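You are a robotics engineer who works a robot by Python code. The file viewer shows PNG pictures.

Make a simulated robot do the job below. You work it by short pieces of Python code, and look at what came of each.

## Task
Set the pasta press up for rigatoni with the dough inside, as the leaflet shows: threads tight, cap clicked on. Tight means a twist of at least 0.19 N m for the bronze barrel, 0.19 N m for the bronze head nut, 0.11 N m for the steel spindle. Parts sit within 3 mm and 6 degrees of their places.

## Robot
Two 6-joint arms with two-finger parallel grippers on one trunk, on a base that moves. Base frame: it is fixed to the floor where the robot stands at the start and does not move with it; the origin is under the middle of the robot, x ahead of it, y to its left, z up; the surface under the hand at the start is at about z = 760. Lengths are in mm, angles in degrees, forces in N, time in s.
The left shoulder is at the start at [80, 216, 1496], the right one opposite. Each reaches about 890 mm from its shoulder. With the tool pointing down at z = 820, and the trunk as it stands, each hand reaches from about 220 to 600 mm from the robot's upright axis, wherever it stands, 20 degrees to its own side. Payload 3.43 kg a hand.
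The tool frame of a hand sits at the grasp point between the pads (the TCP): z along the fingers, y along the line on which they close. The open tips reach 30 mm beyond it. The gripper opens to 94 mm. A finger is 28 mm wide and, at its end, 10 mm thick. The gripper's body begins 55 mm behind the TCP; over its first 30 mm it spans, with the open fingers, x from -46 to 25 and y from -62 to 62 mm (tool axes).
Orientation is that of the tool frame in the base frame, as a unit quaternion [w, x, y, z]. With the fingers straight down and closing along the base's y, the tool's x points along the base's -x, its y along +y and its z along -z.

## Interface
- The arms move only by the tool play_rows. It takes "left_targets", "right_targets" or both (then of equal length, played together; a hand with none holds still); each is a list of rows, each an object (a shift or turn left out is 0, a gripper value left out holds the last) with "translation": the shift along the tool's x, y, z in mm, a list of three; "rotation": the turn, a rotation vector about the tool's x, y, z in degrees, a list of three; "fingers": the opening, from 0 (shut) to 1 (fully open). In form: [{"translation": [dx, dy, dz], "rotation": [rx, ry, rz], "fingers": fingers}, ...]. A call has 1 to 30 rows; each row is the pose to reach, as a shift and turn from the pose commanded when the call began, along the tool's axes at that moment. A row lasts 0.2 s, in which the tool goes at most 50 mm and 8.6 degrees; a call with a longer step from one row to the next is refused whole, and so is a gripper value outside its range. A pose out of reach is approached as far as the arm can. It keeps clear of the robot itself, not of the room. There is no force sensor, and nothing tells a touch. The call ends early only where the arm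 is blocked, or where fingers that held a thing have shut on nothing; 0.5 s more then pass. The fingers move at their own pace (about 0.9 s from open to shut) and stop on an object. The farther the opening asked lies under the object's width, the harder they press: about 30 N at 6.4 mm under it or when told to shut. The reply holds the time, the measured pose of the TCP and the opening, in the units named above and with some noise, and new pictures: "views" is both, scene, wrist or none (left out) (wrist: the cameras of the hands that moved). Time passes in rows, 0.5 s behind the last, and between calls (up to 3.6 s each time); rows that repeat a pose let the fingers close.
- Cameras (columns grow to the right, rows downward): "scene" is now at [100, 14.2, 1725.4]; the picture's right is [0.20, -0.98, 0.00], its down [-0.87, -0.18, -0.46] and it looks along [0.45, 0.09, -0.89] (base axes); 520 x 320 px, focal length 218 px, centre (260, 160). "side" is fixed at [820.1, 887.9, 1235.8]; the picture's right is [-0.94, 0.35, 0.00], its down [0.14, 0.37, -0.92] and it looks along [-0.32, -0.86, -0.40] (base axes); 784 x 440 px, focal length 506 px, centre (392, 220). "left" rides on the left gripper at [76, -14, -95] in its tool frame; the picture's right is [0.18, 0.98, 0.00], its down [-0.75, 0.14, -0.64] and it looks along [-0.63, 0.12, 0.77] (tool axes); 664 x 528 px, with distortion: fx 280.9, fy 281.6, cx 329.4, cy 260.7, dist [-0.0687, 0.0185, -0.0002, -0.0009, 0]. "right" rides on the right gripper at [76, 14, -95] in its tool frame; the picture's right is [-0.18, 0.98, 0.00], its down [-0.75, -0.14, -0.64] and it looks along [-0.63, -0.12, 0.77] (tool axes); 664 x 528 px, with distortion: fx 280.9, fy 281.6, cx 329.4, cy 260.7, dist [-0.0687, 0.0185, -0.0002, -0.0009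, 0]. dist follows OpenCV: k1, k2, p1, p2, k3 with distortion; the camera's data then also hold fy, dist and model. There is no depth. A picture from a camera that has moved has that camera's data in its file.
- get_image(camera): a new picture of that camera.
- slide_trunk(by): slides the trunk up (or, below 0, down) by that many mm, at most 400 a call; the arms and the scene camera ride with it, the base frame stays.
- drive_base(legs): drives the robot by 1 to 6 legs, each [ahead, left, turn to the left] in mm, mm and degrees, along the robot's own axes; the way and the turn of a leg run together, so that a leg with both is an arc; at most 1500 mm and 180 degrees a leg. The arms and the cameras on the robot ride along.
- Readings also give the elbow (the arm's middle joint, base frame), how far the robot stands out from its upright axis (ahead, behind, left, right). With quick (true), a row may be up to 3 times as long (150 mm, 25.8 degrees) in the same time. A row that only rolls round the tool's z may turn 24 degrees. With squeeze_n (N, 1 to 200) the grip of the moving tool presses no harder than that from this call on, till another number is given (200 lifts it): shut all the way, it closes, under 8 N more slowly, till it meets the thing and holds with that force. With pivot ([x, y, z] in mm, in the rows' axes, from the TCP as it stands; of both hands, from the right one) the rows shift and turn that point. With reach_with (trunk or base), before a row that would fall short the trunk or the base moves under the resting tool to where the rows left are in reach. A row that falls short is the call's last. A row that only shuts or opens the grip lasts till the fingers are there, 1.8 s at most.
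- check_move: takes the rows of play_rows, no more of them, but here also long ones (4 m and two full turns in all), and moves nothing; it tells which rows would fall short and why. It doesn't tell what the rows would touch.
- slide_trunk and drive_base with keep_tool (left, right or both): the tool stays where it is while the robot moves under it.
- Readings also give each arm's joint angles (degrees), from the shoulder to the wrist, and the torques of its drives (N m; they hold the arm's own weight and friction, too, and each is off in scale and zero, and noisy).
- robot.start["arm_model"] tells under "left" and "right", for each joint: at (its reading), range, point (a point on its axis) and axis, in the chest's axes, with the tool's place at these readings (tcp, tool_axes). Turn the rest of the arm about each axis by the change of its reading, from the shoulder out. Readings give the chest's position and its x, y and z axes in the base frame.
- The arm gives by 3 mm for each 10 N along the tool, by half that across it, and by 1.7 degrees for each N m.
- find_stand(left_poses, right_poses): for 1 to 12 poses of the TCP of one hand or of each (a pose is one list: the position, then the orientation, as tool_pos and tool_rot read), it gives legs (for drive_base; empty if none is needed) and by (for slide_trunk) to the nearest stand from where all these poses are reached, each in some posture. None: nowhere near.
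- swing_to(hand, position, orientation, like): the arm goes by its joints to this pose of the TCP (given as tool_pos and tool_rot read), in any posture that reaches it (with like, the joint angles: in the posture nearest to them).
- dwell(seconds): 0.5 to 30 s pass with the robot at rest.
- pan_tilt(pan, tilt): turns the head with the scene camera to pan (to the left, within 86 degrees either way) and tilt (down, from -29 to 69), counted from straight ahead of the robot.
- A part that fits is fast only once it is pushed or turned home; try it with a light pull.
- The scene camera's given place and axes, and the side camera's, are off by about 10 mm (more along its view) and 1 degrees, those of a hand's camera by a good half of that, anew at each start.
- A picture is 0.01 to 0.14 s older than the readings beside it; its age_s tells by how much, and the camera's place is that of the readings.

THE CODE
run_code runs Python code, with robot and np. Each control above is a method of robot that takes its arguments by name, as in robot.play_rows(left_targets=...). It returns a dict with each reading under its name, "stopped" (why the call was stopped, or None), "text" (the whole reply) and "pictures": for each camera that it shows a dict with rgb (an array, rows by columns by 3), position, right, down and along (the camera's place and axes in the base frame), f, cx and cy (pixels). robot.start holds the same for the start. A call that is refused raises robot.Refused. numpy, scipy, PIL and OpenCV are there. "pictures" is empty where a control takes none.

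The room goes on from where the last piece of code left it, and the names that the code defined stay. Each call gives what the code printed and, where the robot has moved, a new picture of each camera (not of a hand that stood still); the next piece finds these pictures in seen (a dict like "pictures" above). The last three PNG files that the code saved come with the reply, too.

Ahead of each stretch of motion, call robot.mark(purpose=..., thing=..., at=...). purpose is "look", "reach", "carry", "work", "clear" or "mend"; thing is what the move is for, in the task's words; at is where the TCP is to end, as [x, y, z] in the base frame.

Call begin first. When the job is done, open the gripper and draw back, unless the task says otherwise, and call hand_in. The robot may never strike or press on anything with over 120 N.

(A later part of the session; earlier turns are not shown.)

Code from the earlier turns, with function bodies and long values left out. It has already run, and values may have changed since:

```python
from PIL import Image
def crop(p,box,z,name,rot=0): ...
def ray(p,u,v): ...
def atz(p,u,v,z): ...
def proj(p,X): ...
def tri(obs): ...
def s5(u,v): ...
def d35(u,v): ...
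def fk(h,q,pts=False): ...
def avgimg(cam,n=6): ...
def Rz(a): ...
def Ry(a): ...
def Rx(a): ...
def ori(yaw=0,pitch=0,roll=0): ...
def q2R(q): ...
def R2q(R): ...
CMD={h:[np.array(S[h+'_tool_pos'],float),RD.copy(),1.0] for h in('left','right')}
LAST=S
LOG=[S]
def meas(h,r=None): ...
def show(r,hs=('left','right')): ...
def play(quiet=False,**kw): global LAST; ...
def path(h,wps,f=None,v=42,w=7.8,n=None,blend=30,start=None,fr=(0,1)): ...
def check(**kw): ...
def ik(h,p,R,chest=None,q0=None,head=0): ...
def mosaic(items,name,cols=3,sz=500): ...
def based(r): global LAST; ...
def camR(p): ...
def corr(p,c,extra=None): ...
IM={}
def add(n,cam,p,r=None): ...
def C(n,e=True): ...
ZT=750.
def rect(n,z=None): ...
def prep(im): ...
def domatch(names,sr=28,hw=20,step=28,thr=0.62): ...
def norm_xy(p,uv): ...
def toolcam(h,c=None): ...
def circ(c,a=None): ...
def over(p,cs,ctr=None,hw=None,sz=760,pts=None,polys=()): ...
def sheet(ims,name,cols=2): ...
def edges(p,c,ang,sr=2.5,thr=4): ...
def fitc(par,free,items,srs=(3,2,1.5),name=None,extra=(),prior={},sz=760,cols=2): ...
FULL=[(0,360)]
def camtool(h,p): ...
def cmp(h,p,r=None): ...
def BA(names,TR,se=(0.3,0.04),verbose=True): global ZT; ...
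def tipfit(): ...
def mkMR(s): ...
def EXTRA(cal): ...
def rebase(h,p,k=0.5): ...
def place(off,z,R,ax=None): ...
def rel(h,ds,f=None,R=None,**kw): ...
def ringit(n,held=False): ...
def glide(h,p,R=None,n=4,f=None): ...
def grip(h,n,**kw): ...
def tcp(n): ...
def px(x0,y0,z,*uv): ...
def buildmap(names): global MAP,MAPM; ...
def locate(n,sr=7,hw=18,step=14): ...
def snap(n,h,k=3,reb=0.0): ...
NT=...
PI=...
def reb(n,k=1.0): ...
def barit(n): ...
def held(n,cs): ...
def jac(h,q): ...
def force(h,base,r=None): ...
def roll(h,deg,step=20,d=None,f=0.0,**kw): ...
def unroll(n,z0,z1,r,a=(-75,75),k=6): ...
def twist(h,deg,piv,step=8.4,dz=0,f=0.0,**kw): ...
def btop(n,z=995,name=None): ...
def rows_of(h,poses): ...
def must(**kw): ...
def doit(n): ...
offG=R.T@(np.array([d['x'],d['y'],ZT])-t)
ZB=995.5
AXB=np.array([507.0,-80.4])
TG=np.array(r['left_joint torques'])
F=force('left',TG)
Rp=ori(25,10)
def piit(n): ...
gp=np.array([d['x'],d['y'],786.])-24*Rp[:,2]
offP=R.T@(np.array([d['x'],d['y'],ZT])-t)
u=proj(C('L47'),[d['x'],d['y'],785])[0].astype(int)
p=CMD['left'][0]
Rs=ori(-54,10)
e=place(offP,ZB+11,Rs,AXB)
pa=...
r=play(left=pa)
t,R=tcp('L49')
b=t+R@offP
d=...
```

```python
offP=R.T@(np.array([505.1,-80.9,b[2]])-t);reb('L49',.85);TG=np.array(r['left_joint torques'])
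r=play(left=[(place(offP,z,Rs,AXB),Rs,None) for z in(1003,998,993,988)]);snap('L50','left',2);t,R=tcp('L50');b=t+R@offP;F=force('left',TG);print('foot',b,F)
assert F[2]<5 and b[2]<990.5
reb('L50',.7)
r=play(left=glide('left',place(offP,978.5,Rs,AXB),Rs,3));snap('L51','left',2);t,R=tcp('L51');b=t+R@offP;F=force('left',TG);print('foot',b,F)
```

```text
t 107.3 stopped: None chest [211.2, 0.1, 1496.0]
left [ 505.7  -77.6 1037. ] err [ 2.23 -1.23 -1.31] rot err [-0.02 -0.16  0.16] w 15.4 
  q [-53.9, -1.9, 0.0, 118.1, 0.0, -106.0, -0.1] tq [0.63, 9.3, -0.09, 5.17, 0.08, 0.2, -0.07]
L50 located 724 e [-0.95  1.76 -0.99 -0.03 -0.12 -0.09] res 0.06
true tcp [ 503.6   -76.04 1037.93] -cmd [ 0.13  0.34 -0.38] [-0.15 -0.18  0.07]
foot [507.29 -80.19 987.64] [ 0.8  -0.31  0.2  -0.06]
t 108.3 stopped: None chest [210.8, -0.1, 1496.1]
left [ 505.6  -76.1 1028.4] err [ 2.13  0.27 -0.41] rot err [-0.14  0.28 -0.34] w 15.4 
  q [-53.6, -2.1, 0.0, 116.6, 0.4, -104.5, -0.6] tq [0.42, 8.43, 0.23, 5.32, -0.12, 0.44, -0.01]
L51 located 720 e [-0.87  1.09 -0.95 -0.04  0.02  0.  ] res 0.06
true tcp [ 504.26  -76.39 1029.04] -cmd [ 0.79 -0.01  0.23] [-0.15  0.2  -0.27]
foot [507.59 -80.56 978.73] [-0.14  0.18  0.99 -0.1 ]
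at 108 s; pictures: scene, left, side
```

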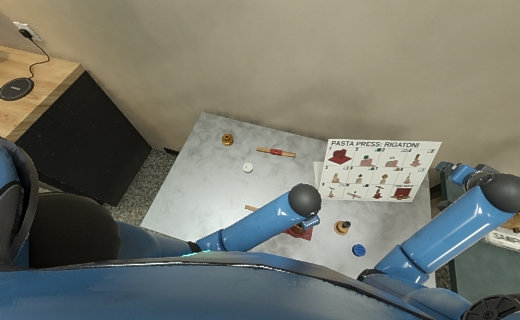

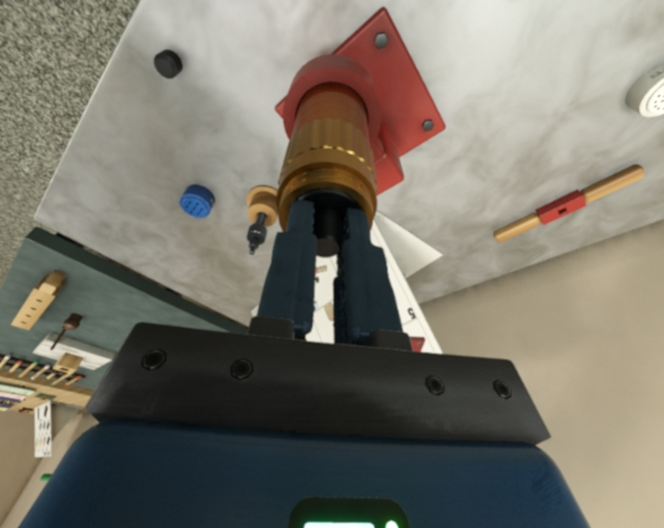

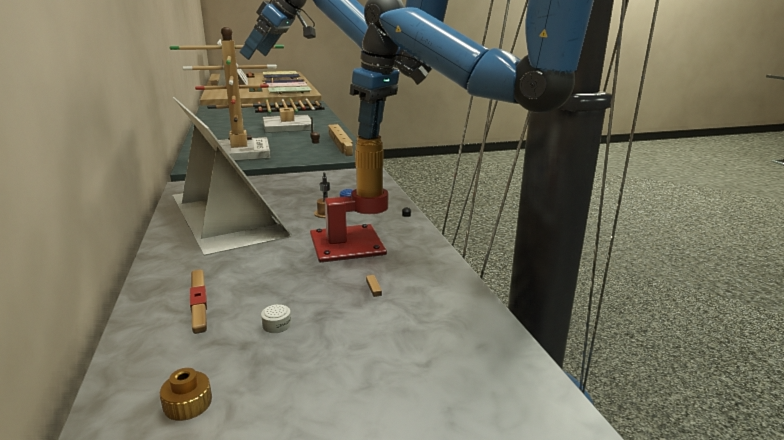

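```python
robot.mark(purpose='clear',thing='piston',at=[503,-76,1052])
p,R,_=CMD['left']
r=play(left=[(p+[0,0,1],R,0.3),(p+[0,0,3],R,0.4),(p+[0,0,14],R,0.55),(p+[0,0,23],R,0.6)],quiet=True);snap('L52','left',2);add('S12','side',avgimg('side',4))
sheet([over('L52',[(*AXB,ZB-2,19.9),(*AXB,1004,7.5),(*AXB,984,18.8)]),over('S12',[(*AXB,ZB,24.8),(*AXB,1004,7.5)])],'b.png')
Rn=ori(25);gn=np.array([NT['x'],NT['y'],792.5])
robot.mark(purpose='reach',thing='bronze head nut',at=list(gn))
pa=path('left',[((600,15,1056),ori(-36,6)),(gn+[0,0,268],Rn)],v=46,f=0.9,blend=20);print(len(pa),ik('left',gn,Rn,chest=[211,0,1283],q0=[10,40,0,50,0,-90,0]));must(left=pa)
r=play(left=pa)
def trunk(by,**kw):
    global LAST
    z0=LAST['chest position'][2];r=robot.slide_trunk(by=by,**kw);LAST=r;LOG.append(r);dz=r['chest position'][2]-z0
    for h in CMD:
        if kw.get('keep_tool') not in(h,'both'):CMD[h][0]=CMD[h][0]+[0,0,dz]
    show(r);print(r['trunk travel left (down, up)']);return r
r=trunk(-213);snap('L53','left')
def nutit(n):return [(n,'x,y,z,Rt',FULL),(n,'x,y,z-15.9,Rt',[(-60,60)]),(n,'x,y,z-16.9,R',[(100,260)]),(n,'x,y,z-44.9,R',[(-70,70)])]
d=fitc(NT,['x','y'],nutit('L53'),name='a.png')
```

```text
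L52 located 652 e [ 0.56  1.16 -2.48 -0.04 -0.03 -0.09] res 0.06
true tcp [ 503.79  -76.14 1051.62] -cmd [ 0.31  0.23 -0.18] [-0.16  0.2  -0.27]
14 (array([  9.57,  46.38,   0.  ,  38.95,   0.  , -85.35,  15.42]), 0.0)
every row is in reach
t 112.6 stopped: None chest [211.1, -0.1, 1496.1]
left [ 887.1  314.6 1057.4] err [ 3.33 -0.92 -3.1 ] rot err [-0.21  0.42  0.07] w 84.2 
  q [9.3, 46.2, 0.0, 48.7, 0.1, -95.4, 15.6] tq [0.77, 21.24, 0.21, 5.31, 0.12, -0.06, -0.02]
t 115.7 stopped: None chest [210.3, 0.8, 1283.3]
left [886.3 312.9 845. ] err [ 2.53 -2.62 -2.7 ] rot err [-0.19  0.31 -0.04] w 84.2 
  q [9.2, 46.0, 0.0, 49.2, 0.1, -95.6, 15.6] tq [0.54, 21.99, 0.14, 5.13, 0.05, 0.15, -0.07]
right [ 666.6 -478.5  941.9] err [-0.9  0.5  5.7] rot err [0.09 0.03 0.14] w 94.2 
  q [37.4, 3.4, 0.0, 126.3, 4.8, -89.9, -5.7] tq [-1.13, 9.55, 0.82, 6.5, -0.04, 0.82, -0.04]
[-614.0, 226.0]
L53 located 74 e [-1.53 -1.07 -0.12 -0.02 -0.03  0.02] res 0.13
true tcp [884.96 312.8  846.44] -cmd [ 1.2  -2.71 -1.26] [-0.14  0.41 -0.01]
{'x': 883.72, 'y': 315.27} [(100, 0.25), (37, 0.38), (54, 0.24), (47, 0.37)]
at 116 s; pictures: scene, right, left, side, b.png, a.png
```

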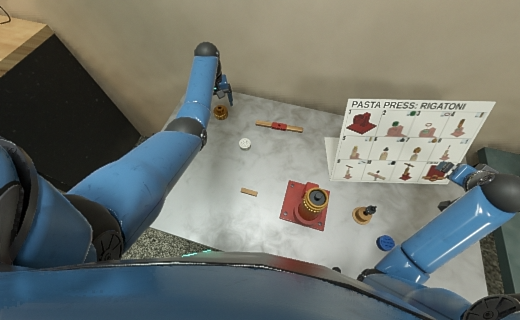

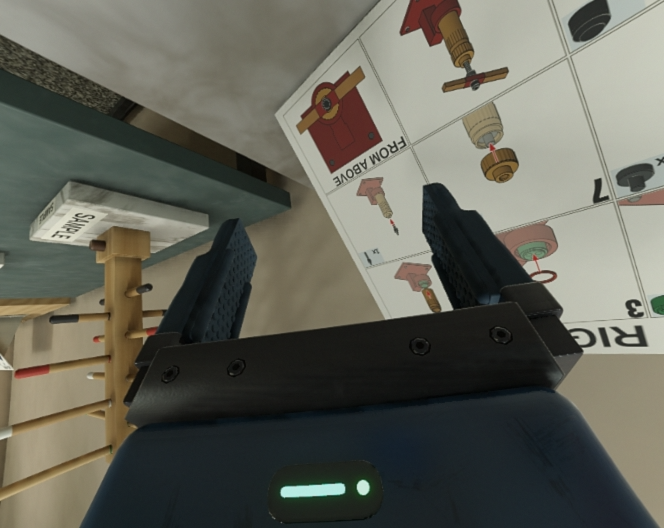

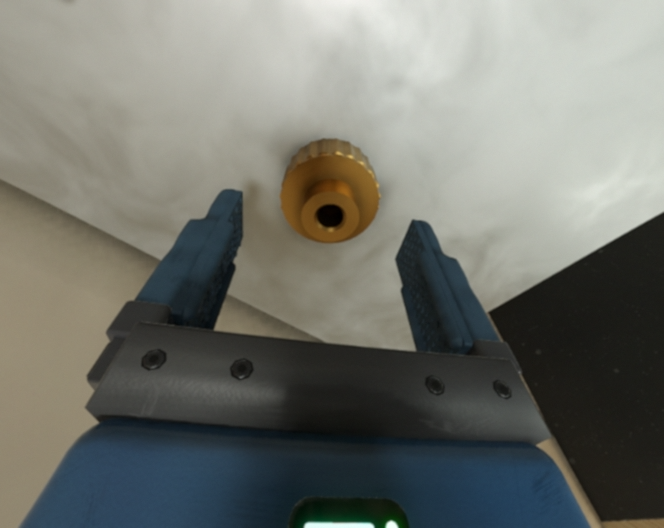

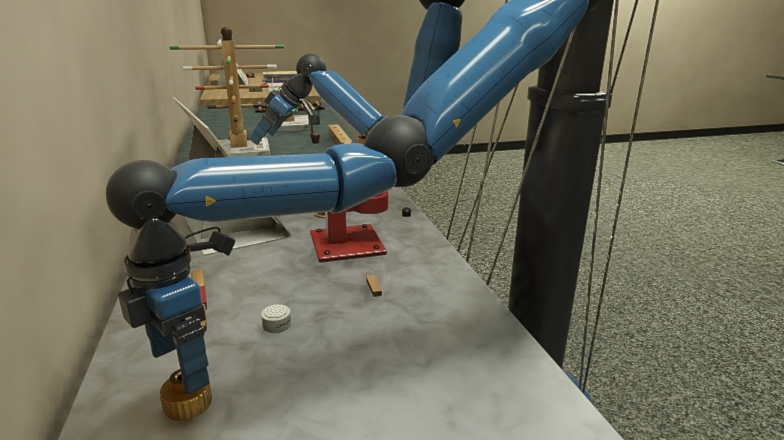

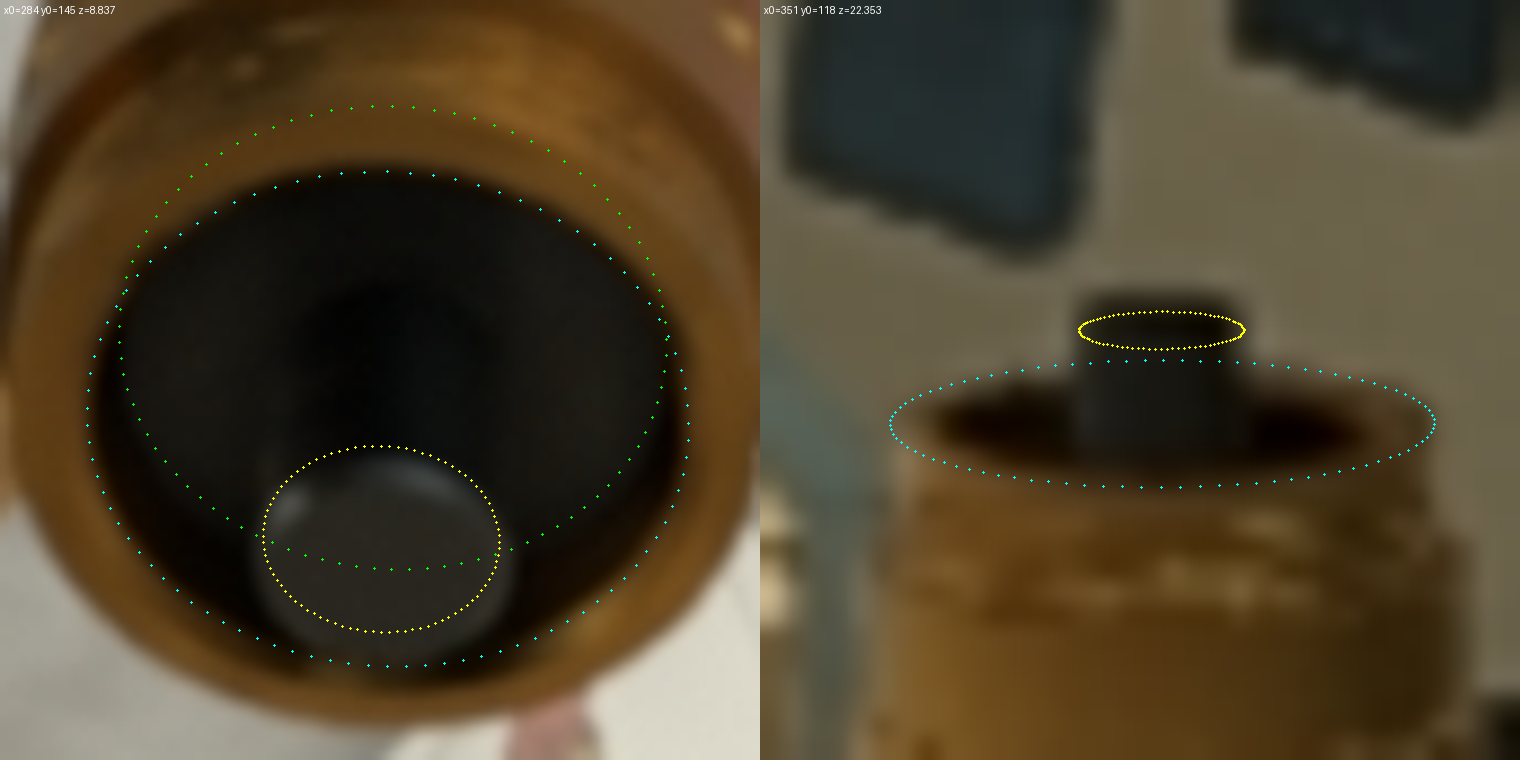

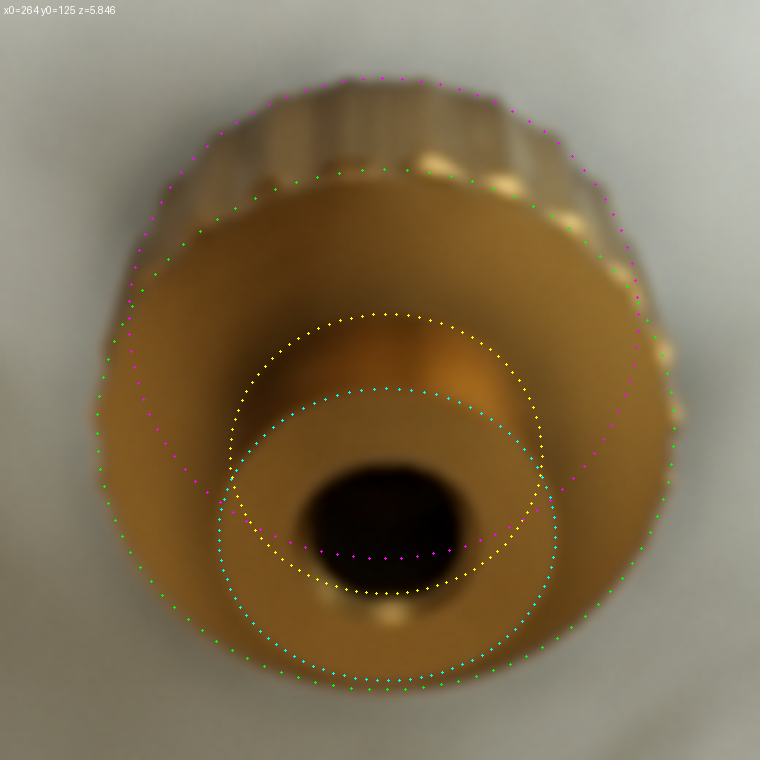

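```python
V4=avgimg('right',4);crop(V4,(270,0,664,200),4,'b.png',180)
reb('L53',.9);gn=np.array([d['x'],d['y'],794.5])
r=play(left=glide('left',gn,Rn,5,0.78));snap('L54','left')
d=fitc(d,['x','y'],nutit('L54'),name='a.png');t,R=tcp('L54');offN=R.T@(np.array([d['x'],d['y'],ZT])-t);print(offN)
d2=fitc(d,['x','y','z'],nutit('L54'));print(R.T@(np.array([d2['x'],d2['y'],d2['z']-45.9])-t))
```

```text
t 117.1 stopped: None chest [210.7, 0.8, 1283.2]
left [886.8 315.9 792.5] err [ 3.08  0.63 -2.  ] rot err [ 0.05 -0.22 -0.04] w 73.4 
  q [9.3, 47.4, 0.0, 37.1, 0.1, -84.2, 15.5] tq [0.33, 20.93, 0.21, 5.18, 0.0, -0.08, -0.03]
L54 located 33 e [-1.18  0.17  0.94 -0.06 -0.08  0.03] res 0.32
true tcp [885.26 314.98 793.73] -cmd [ 1.53 -0.29 -0.77] [-0.09 -0.33 -0.05]
{'x': 883.44, 'y': 315.72} [(104, 0.25), (33, 0.25), (29, 0.75), (47, 0.38)]
[ 1.49  1.57 34.55]
{'x': 883.15, 'y': 315.5, 'z': 805.5} [(104, 0.13), (33, 0.23), (30, 0.45), (46, 0.39)]
[ 1.85  1.49 34.12]
at 117 s; pictures: scene, left, side, b.png, a.png
```

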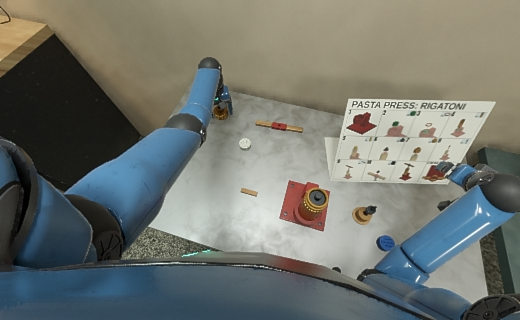

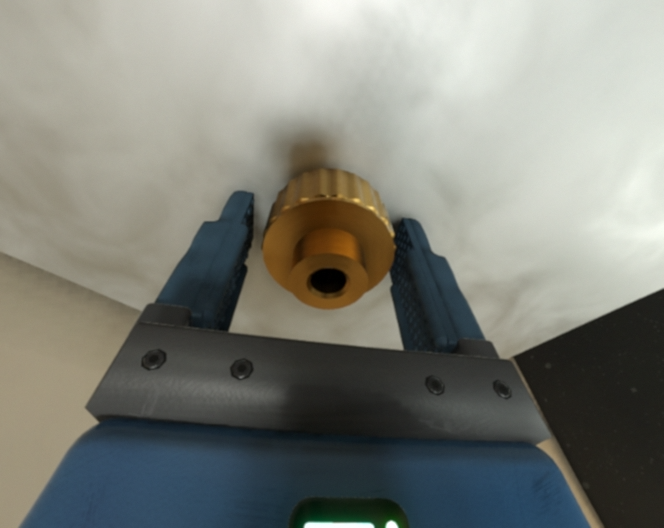

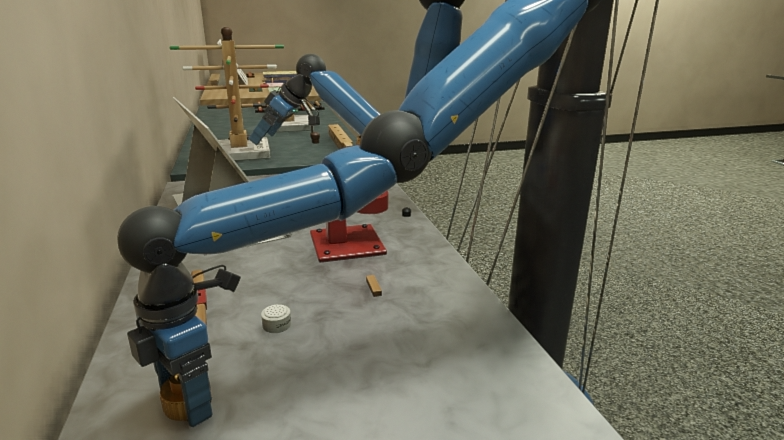

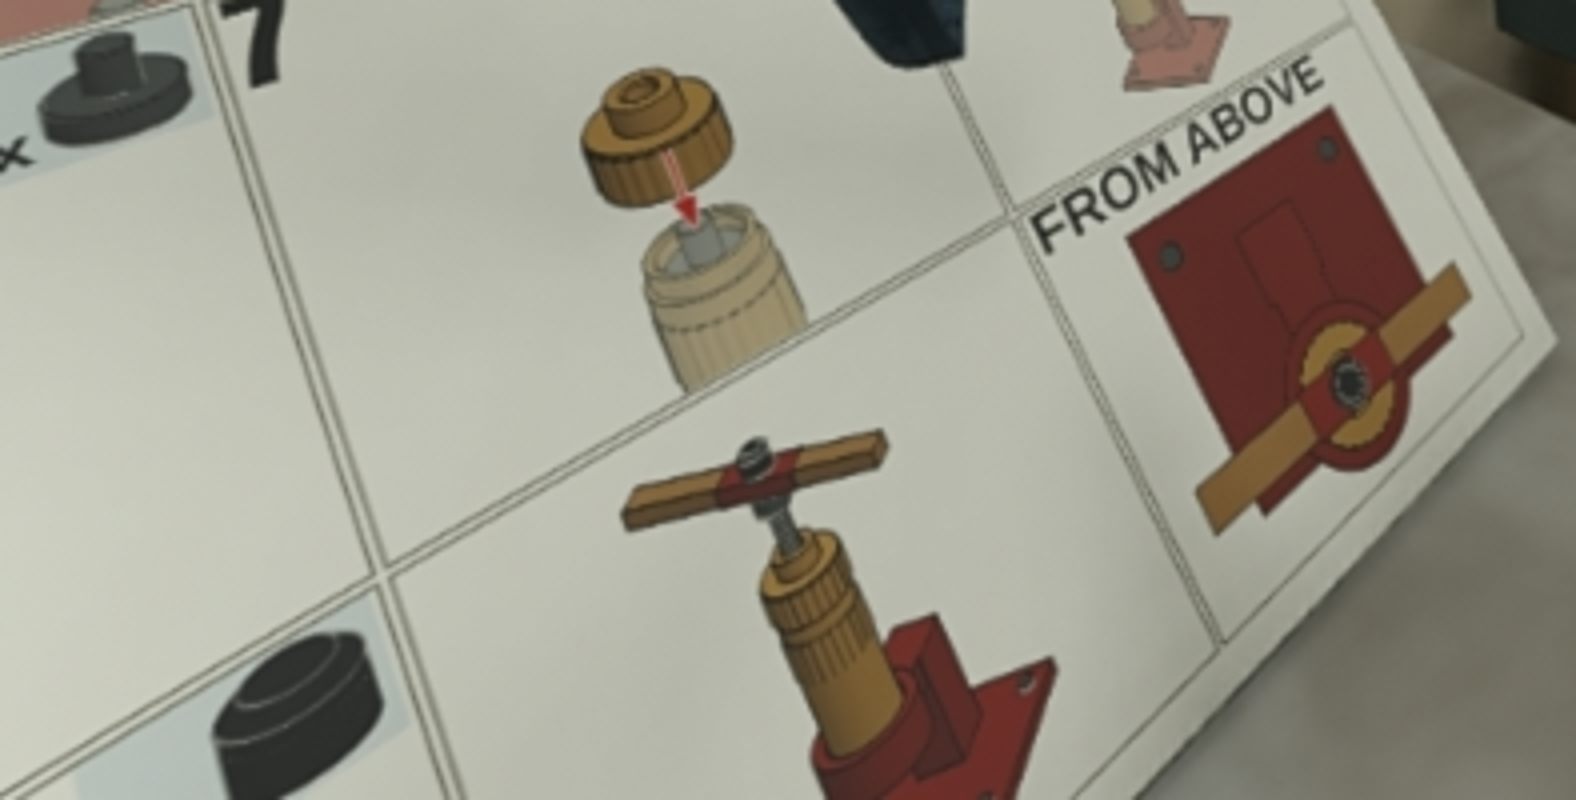

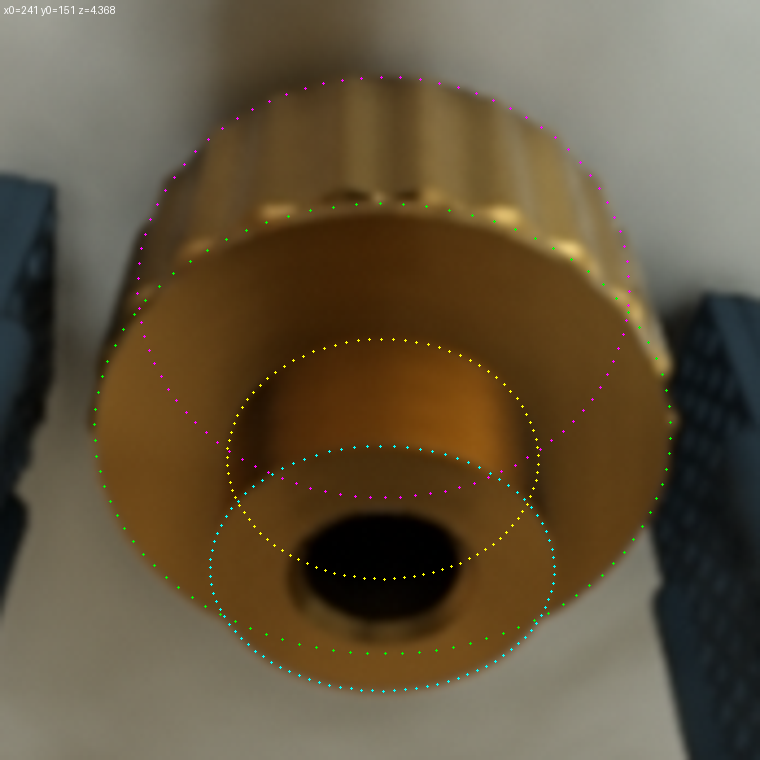

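```python
p=CMD['left'][0]+R@np.array([1.5,1.3,0])
r=play(left=[(p,Rn,.72),(p,Rn,0)],squeeze_n=22);assert 56<r['left_gripper_width']<61
robot.mark(purpose='carry',thing='bronze head nut',at=[*AXB,1025])
r=trunk(225);add('L55','left',avgimg('left',3));t,R=tcp('L55')
d=fitc(dict(NT,x=t[0],y=t[1],z=t[2]+11.5),['x','y','z'],[('L55','x,y,z,Rt',FULL),('L55','x,y,z-15.9,Rt',[(-60,60)]),('L55','x,y,z-44.9,R',[(-55,55)])],name='b.png',srs=(4,3,2,1.5));offN=R.T@(np.array([d['x'],d['y'],d['z']-45.9])-t);print(offN)
Rb=ori(110)
pa=path('left',[((700,110,1048),ori(65)),((560,-35,1058),ori(-50,4,148)),((*AXB,1054),ori(-54,3,164))],v=46,blend=20);print(len(pa),ik('left',*pa[-1][:2],q0=[-54,5,0,105,0,-110,160]));must(left=pa+[(np.r_[AXB,1036],Rb,None)])
r=play(left=pa);snap('L56','left');t,R=tcp('L56');print('foot',t+R@offN)
```

```text
t 118.8 stopped: None chest [210.5, 0.8, 1283.2]
left [884.9 317.2 791.1] err [ 3.08  1.39 -3.39] rot err [ 0.05 -0.22 -0.04] w 58.8 
  q [9.5, 46.6, 0.0, 38.3, 0.1, -84.7, 15.3] tq [0.31, 21.78, 0.41, 4.86, -0.11, 0.19, 0.01]
t 122.1 stopped: None chest [212.6, 1.0, 1507.1]
left [ 886.3  316.7 1015.5] err [ 4.48  0.89 -2.89] rot err [-0.09 -0.14 -0.04] w 58.8 
  q [9.4, 46.5, 0.0, 38.6, 0.1, -84.9, 15.3] tq [0.59, 24.92, 0.01, 6.02, 0.0, -0.12, -0.06]
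right [ 666.8 -476.6 1163.5] err [-0.7  2.4  3.4] rot err [0.06 0.19 0.02] w 94.2 
  q [37.4, 3.2, 0.0, 126.3, 4.8, -89.9, -5.7] tq [-0.84, 10.28, 0.59, 7.33, 0.04, 0.63, -0.08]
[-839.0, 1.0]
{'x': 885.53, 'y': 316.12, 'z': 1029.41} [(106, 0.14), (36, 0.25), (37, 0.13)]
[-0.76  0.33 33.14]
14 (array([ -54.14,    3.01,    0.  ,  114.  ,    0.02, -114.03,  164.14]), 0.0)
every row is in reach
t 125.2 stopped: None chest [211.5, -0.6, 1507.0]
left [ 509.2  -79.8 1050.2] err [ 2.2  0.6 -3.8] rot err [ 0.25 -0.35 -0.2 ] w 58.8 
  q [-54.0, 3.0, 0.0, 113.4, -0.4, -113.5, 163.4] tq [1.2, 11.51, -0.07, 6.06, 0.11, 0.22, -0.08]
L56 located 456 e [ 0.32 -0.03  0.02 -0.05 -0.01  0.07] res 0.08
true tcp [ 508.52  -81.51 1051.83] -cmd [ 1.52 -1.11 -2.17] [ 0.27 -0.3  -0.22]
foot [ 509.14  -82.17 1018.7 ]
at 125 s; pictures: scene, right, left, side, b.png
```

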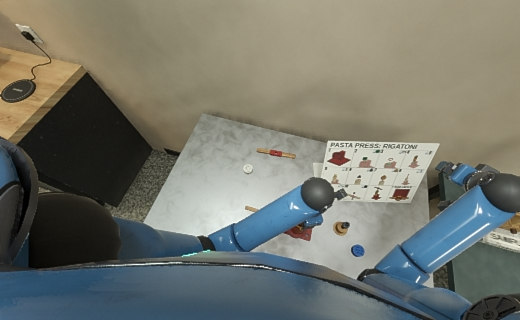

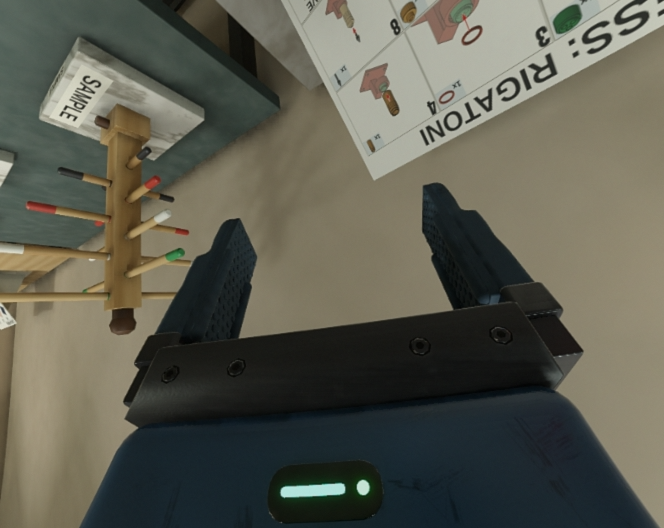

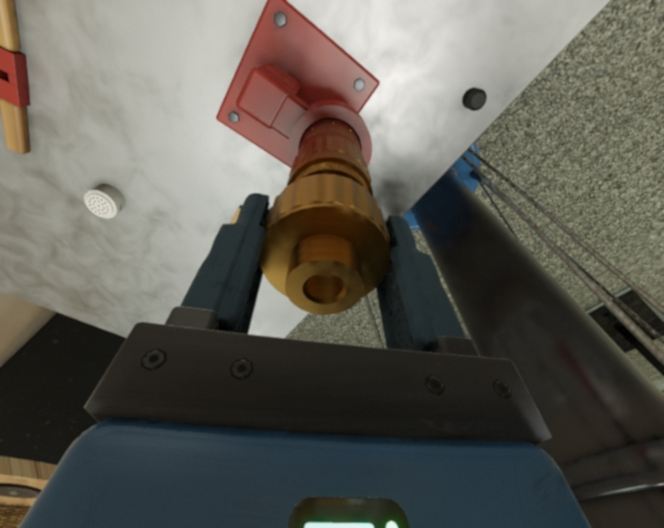

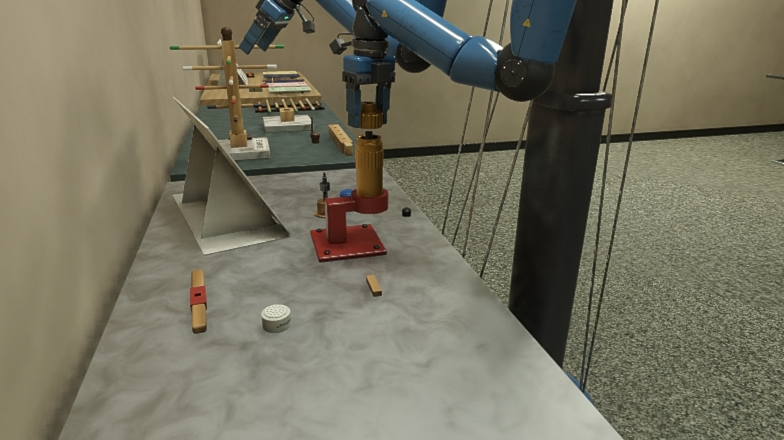

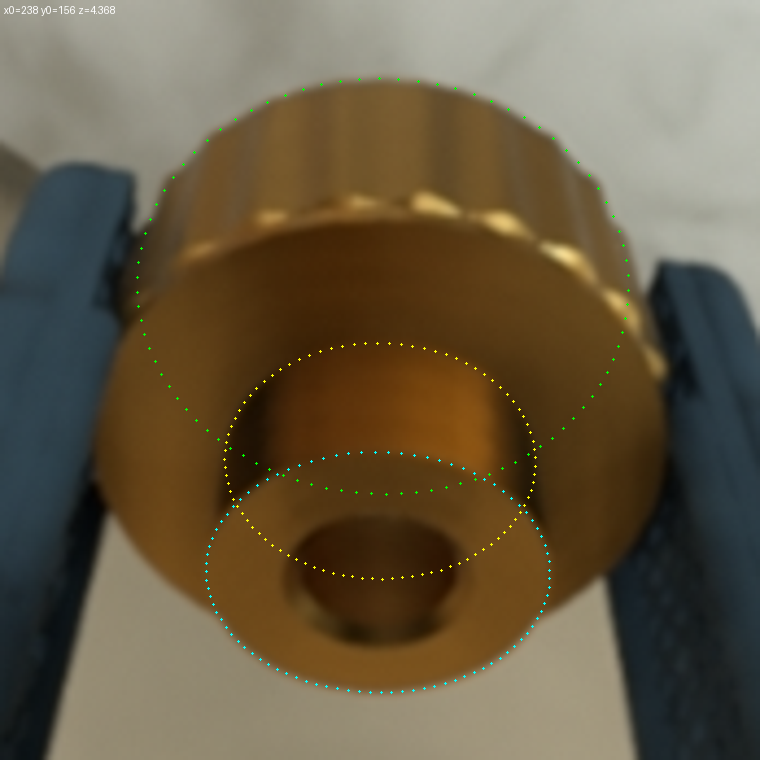

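```python
reb('L56',.7)
r=play(left=glide('left',place(offN,1000,Rb,AXB),Rb,4));snap('L57','left');t,R=tcp('L57');b=t+R@offN;print('foot',b,R[:,2]*57.3);TN=np.array(r['left_joint torques'])
reb('L57',.9)
r=play(left=[(place(offN,z,Rb,AXB),Rb,None) for z in(998,995,992,990)]);snap('L58','left',2);t,R=tcp('L58');b=t+R@offN;F=force('left',TN);print('foot',b,R[:,2]*57.3,F)
```

```text
t 126.3 stopped: None chest [211.5, -0.5, 1507.0]
left [ 508.   -79.2 1031.8] err [ 0.43  1.8  -1.34] rot err [-0.28  0.2  -0.05] w 58.8 
  q [-53.4, 3.5, 0.0, 109.3, 0.4, -112.7, 163.3] tq [0.54, 11.32, 0.01, 6.31, -0.08, 0.15, -0.06]
L57 located 434 e [ 0.79 -1.35 -0.11  0.1  -0.05  0.05] res 0.08
true tcp [ 509.08  -80.33 1032.87] -cmd [ 1.5   0.67 -0.27] [-0.31  0.2  -0.14]
foot [508.39 -79.91 999.73] [ -0.2  -0.3 -57.3]
t 127.5 stopped: None chest [209.2, -1.7, 1506.8]
left [ 509.   -80.1 1022.2] err [ 1.43  0.9  -0.94] rot err [0.07 0.09 0.2 ] w 58.8 
  q [-53.9, 3.3, 0.0, 107.8, 0.0, -111.2, 163.9] tq [1.28, 11.64, 0.07, 6.34, -0.79, 0.29, 0.03]
L58 located 417 e [ 0.28 -0.56 -1.43  0.04  0.06  0.06] res 0.09
true tcp [ 506.92  -81.67 1023.06] -cmd [-0.66 -0.67 -0.08] [ 0.1  -0.04  0.16]
foot [506.37 -81.01 989.92] [  0.04   0.1  -57.3 ] [-2.88 -1.24  0.14 -0.07]
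at 128 s; pictures: scene, left, side
```

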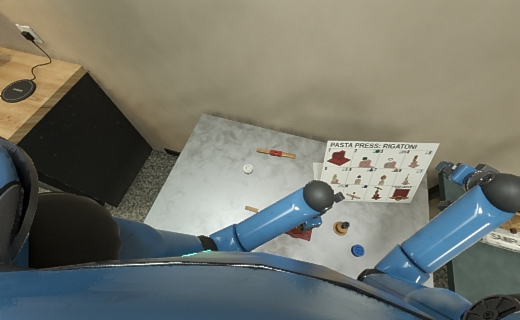

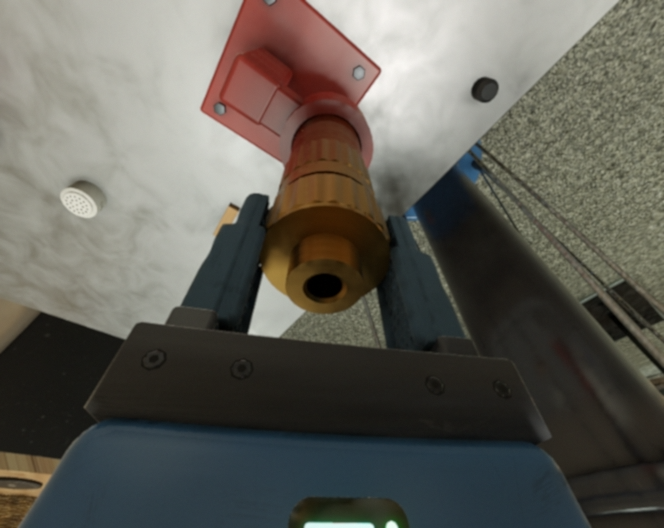

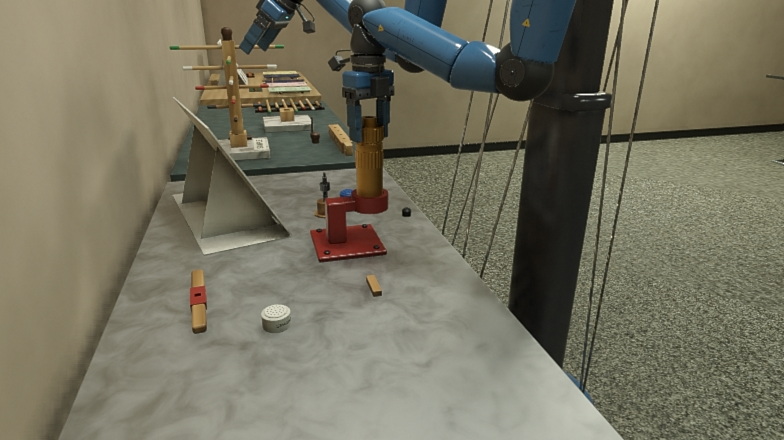

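```python
r=rel('left',[(-.5,-.2,-1.5),(-.5,-.2,-3)]);snap('L59','left',2);t,R=tcp('L59');b=t+R@offN;F=force('left',TN);print('foot',b,R[:,2]*57.3,F)
if F[2]>3.5:
    robot.mark(purpose='work',thing='bronze head nut',at=[*AXB,1017])
    r=twist('left',168,offN,step=21,dz=-1.2,squeeze_n=12,quick=True);print(force('left',TN));snap('L60','left',2)
```

```text
t 128.1 stopped: None chest [209.4, -1.6, 1506.9]
left [ 509.   -80.1 1022.2] err [1.93 1.1  2.06] rot err [0.07 0.09 0.2 ] w 58.8 
  q [-54.0, 3.2, 0.0, 107.9, 0.0, -111.1, 164.0] tq [1.49, 9.05, 0.0, 3.72, -0.33, -0.04, 0.01]
L59 located 414 e [ 0.08 -0.54 -1.25  0.04  0.06  0.06] res 0.09
true tcp [ 506.76  -81.63 1023.16] -cmd [-0.32 -0.43  3.03] [ 0.05 -0.06  0.15]
foot [506.22 -81.   990.03] [  0.06   0.05 -57.3 ] [-0.81 -1.46  7.13 -0.08]
t 130.1 q6 -4.0 tq [-0.06, 6.3, 0.04, 4.28, 0.22, -1.11, -0.12] pos [ 508.2  -78.9 1019.5] lag [-0.37 -0.19  0.2 ] w 59.0
[ 4.84 -4.18  4.49  0.06]
L60 located 612 e [ 0.38  0.59 -0.09 -0.01 -0.13  0.01] res 0.06
true tcp [ 506.1   -79.46 1021.7 ] -cmd [0.28 0.67 2.76] [-0.27 -0.13  0.16]
at 130 s; pictures: scene, left, side
```

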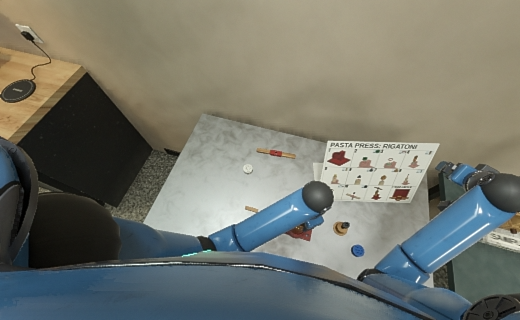

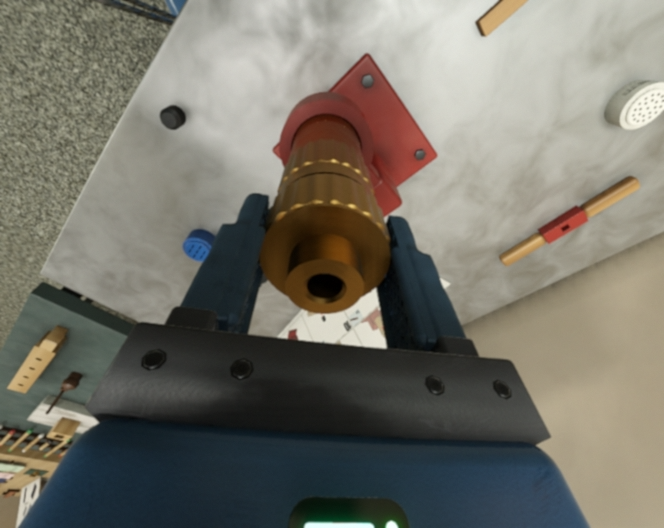

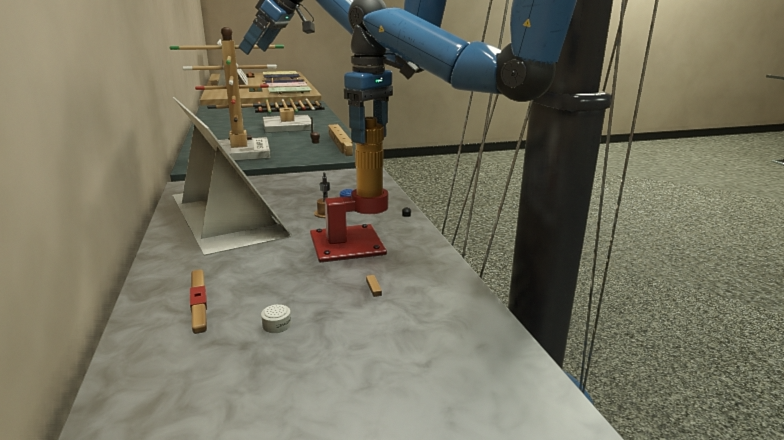

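```python
CMD['left'][0]=CMD['left'][0]+[0,0,0]
r=twist('left',80,offN*.6,step=20,dz=-.5,quick=True)
if r['left_joint torques'][6]>-.28:r=twist('left',84,offN*.6,step=21,dz=-.4,quick=True)
print(force('left',TN));assert r['left_joint torques'][6]>-.28
tot=164-r['left_joint angles'][6]
r=rel('left',[(0,0,1.5)],f=0.78,quiet=True)
d=np.r_[AXB+[-.2,-.4],1020]-CMD['left'][0];print(d)
r=roll('left',-228,step=23,d=d,f=None);snap('L61','left',2);t,R=tcp('L61');TE=np.array(r['left_joint torques'])
d=fitc(dict(NT,x=AXB[0],y=AXB[1],z=1033),['x','y','z'],[('L61','x,y,z,Rt',FULL),('L61','x,y,z-15.9,Rt',[(-60,60)])],name='a.png',srs=(4,3,2,1.5));piv=R.T@(np.r_[AXB,t[2]]-t);print(piv,tot)
```

```text
t 131.3 q6 -84.1 tq [0.43, 6.99, -0.06, 3.94, -0.32, -0.95, -0.11] pos [ 508.3  -79.6 1020. ] lag [0.   0.   0.31] w 59.0
t 132.5 q6 -168.2 tq [0.42, 7.38, 0.08, 4.14, 0.11, -0.45, -0.14] pos [ 507.7  -80.6 1020. ] lag [-0.11  0.04  0.06] w 59.0
[ 2.29 -2.05  6.09  0.07]
[ 0.1  -0.23  0.46]
t 136.1 q6 60.0 tq [0.74, 10.39, -0.04, 4.88, -0.06, 0.12, -0.01] pos [ 507.3  -78.7 1018.9] lag [-0.1  -0.35  0.07] w 72.9
L61 located 316 e [-1.95  0.35  0.09  0.    0.06  0.04] res 0.11
true tcp [ 505.32  -79.98 1019.83] -cmd [-1.48  0.82 -0.17] [ 0.   -0.18  0.15]
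{'x': 506.3, 'y': -80.85, 'z': 1032.94} [(107, 0.15), (35, 0.23)]
[-1.63 -0.6   0.01] 332.2
at 136 s; pictures: scene, left, side, a.png
```

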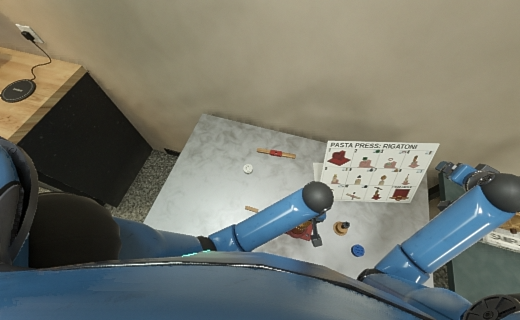

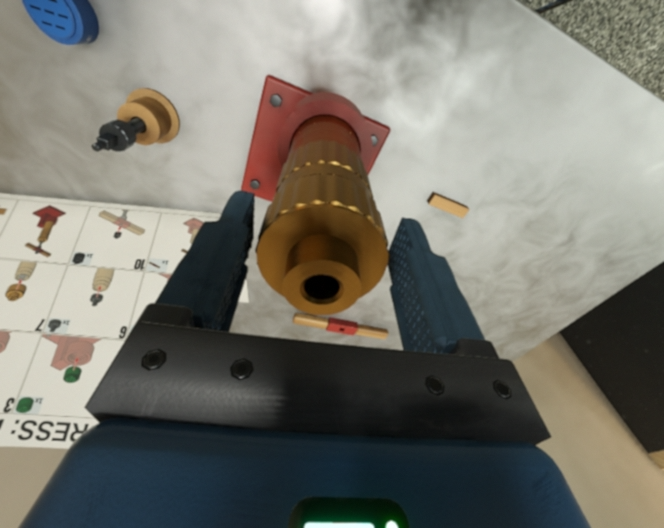

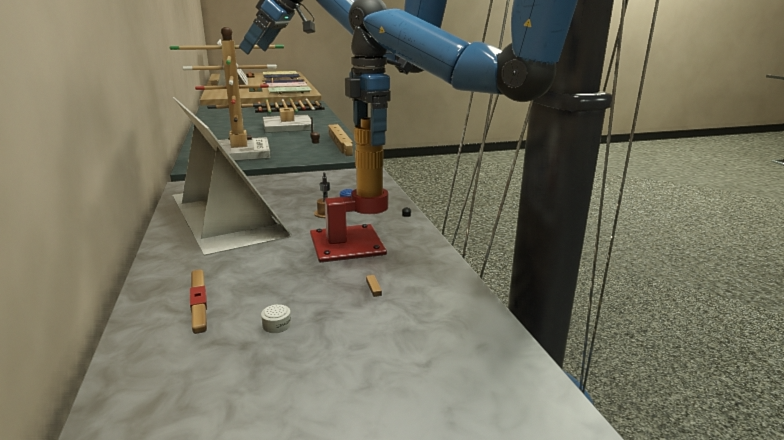

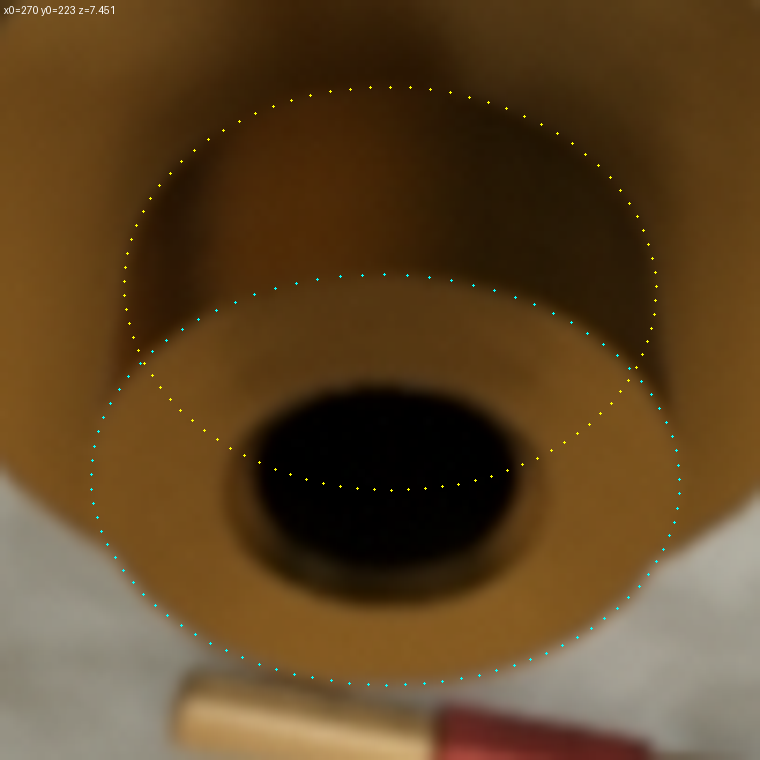

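```python
p=CMD['left'][0]+[.8,-.7,0];r=play(left=[(p,CMD['left'][1],0.7),(p,CMD['left'][1],0)],squeeze_n=12,quiet=True)
for a in(20,90,90,28):
    r=twist('left',a,(-.2,0),step=22.5,dz=-a/120,quick=True);tot+=a
    if r['left_joint torques'][6]<-.27:break
print(tot,force('left',TE))
```

```text
t 139.0 q6 39.7 tq [0.75, 12.93, 0.08, 7.32, -0.19, -0.01, 0.07] pos [ 507.4  -81.3 1018.3] lag [ 0.    0.   -0.14] w 58.5
t 140.3 q6 -50.1 tq [0.34, 13.17, -0.06, 6.17, -0.31, 0.24, -0.13] pos [ 507.7  -79.6 1017.1] lag [ 0.16 -0.02  0.03] w 58.3
t 141.6 q6 -140.1 tq [2.16, 12.98, 0.12, 6.89, -0.65, 0.57, -0.15] pos [ 507.9  -79.5 1016.6] lag [ 0.11 -0.01  0.11] w 58.4
t 142.5 q6 -167.9 tq [1.32, 13.05, 0.24, 6.18, -0.14, 0.3, -0.15] pos [ 506.1  -80.2 1018.2] lag [ 0.11 -0.04  0.31] w 58.4
560.2 [-1.42  0.25 -4.45  0.13]
at 142 s; pictures: scene, left, side
```

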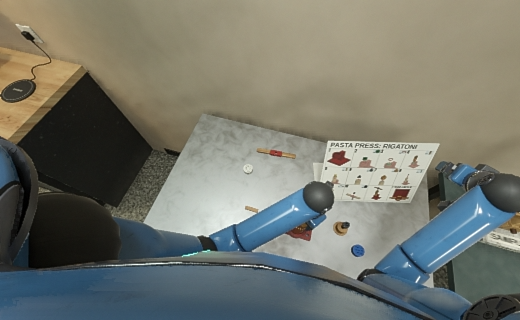

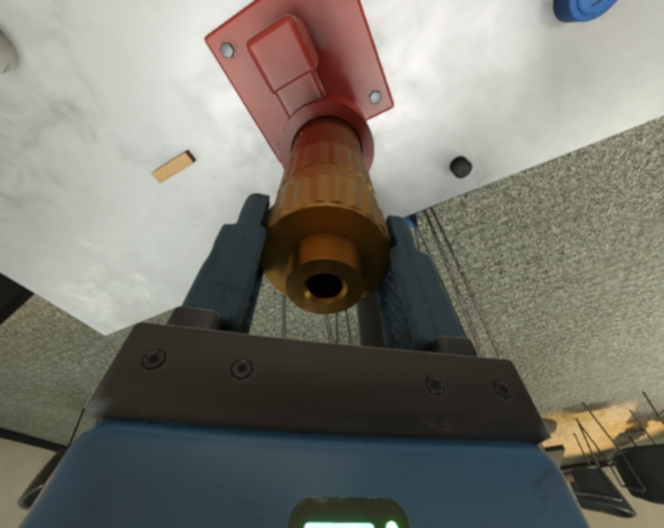

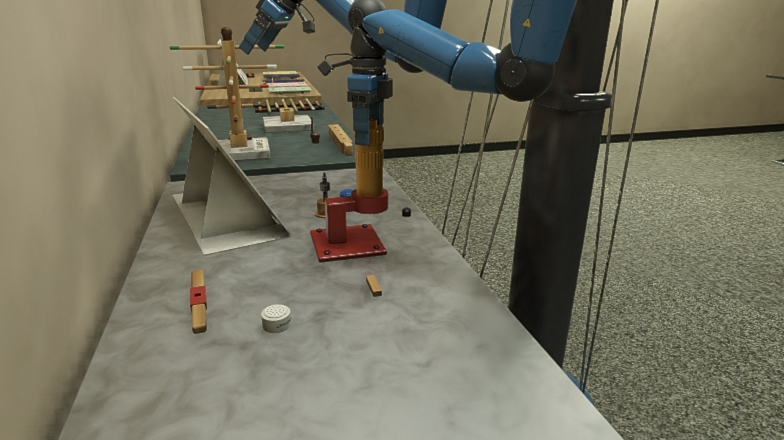

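```python
r=rel('left',[(0,0,-.5)],f=0.78,quiet=True)
r=roll('left',-200,step=23,f=None)
r=grip('left',12,quiet=True);add('L62','left',avgimg('left',2))
for a in(60,66,16,8,6,6,6,8,8,8):
    r=twist('left',a,(-.2,0),step=22.5,dz=-a/120,quick=a>8);tot+=a;tq=r['left_joint torques'][6]
    if tq<-.5 or (tq<-.27 and a>20):break
print(tot,force('left',TE));add('L63','left',avgimg('left',2))
Image.fromarray(np.vstack([unroll(n,-5,35,29.6) for n in('L62','L63')])).save('a.png')
```

```text
t 146.1 q6 32.0 tq [1.02, 9.7, 0.18, 5.29, 0.06, -0.04, -0.09] pos [ 509.   -79.3 1017. ] lag [ 0.11 -0.02  0.32] w 73.4
t 148.4 q6 -27.8 tq [0.71, 8.26, 0.31, 4.8, -0.59, -0.45, -0.11] pos [ 507.5  -81.5 1017.2] lag [-0.08 -0.09  0.44] w 58.1
t 149.5 q6 -94.3 tq [1.91, 9.88, 0.15, 4.91, -0.95, 0.4, -0.14] pos [ 505.5  -81.3 1015.8] lag [-0.22 -0.06 -0.06] w 58.1
t 150.0 q6 -109.9 tq [1.66, 9.89, 0.1, 4.83, -0.58, 0.36, -0.36] pos [ 505.4  -81.1 1015.7] lag [-0.26  0.2   0.21] w 58.1
t 150.6 q6 -117.6 tq [0.11, 11.09, 0.36, 4.72, -0.39, 0.88, -0.41] pos [ 505.8  -80.9 1015.7] lag [-0.01  0.11  0.49] w 58.4
t 151.2 q6 -123.5 tq [1.27, 10.78, 0.13, 4.94, -0.49, 0.24, -0.46] pos [ 507.5  -79.4 1016.9] lag [-0.    0.11  0.86] w 58.4
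t 151.7 q6 -129.5 tq [0.64, 10.24, 0.04, 4.28, -0.17, 0.02, -0.51] pos [ 507.5  -79.4 1016.9] lag [0.   0.11 0.68] w 58.4
722.2 [-0.89 -1.08  1.17  0.5 ]
at 152 s; pictures: scene, left, side, a.png
```

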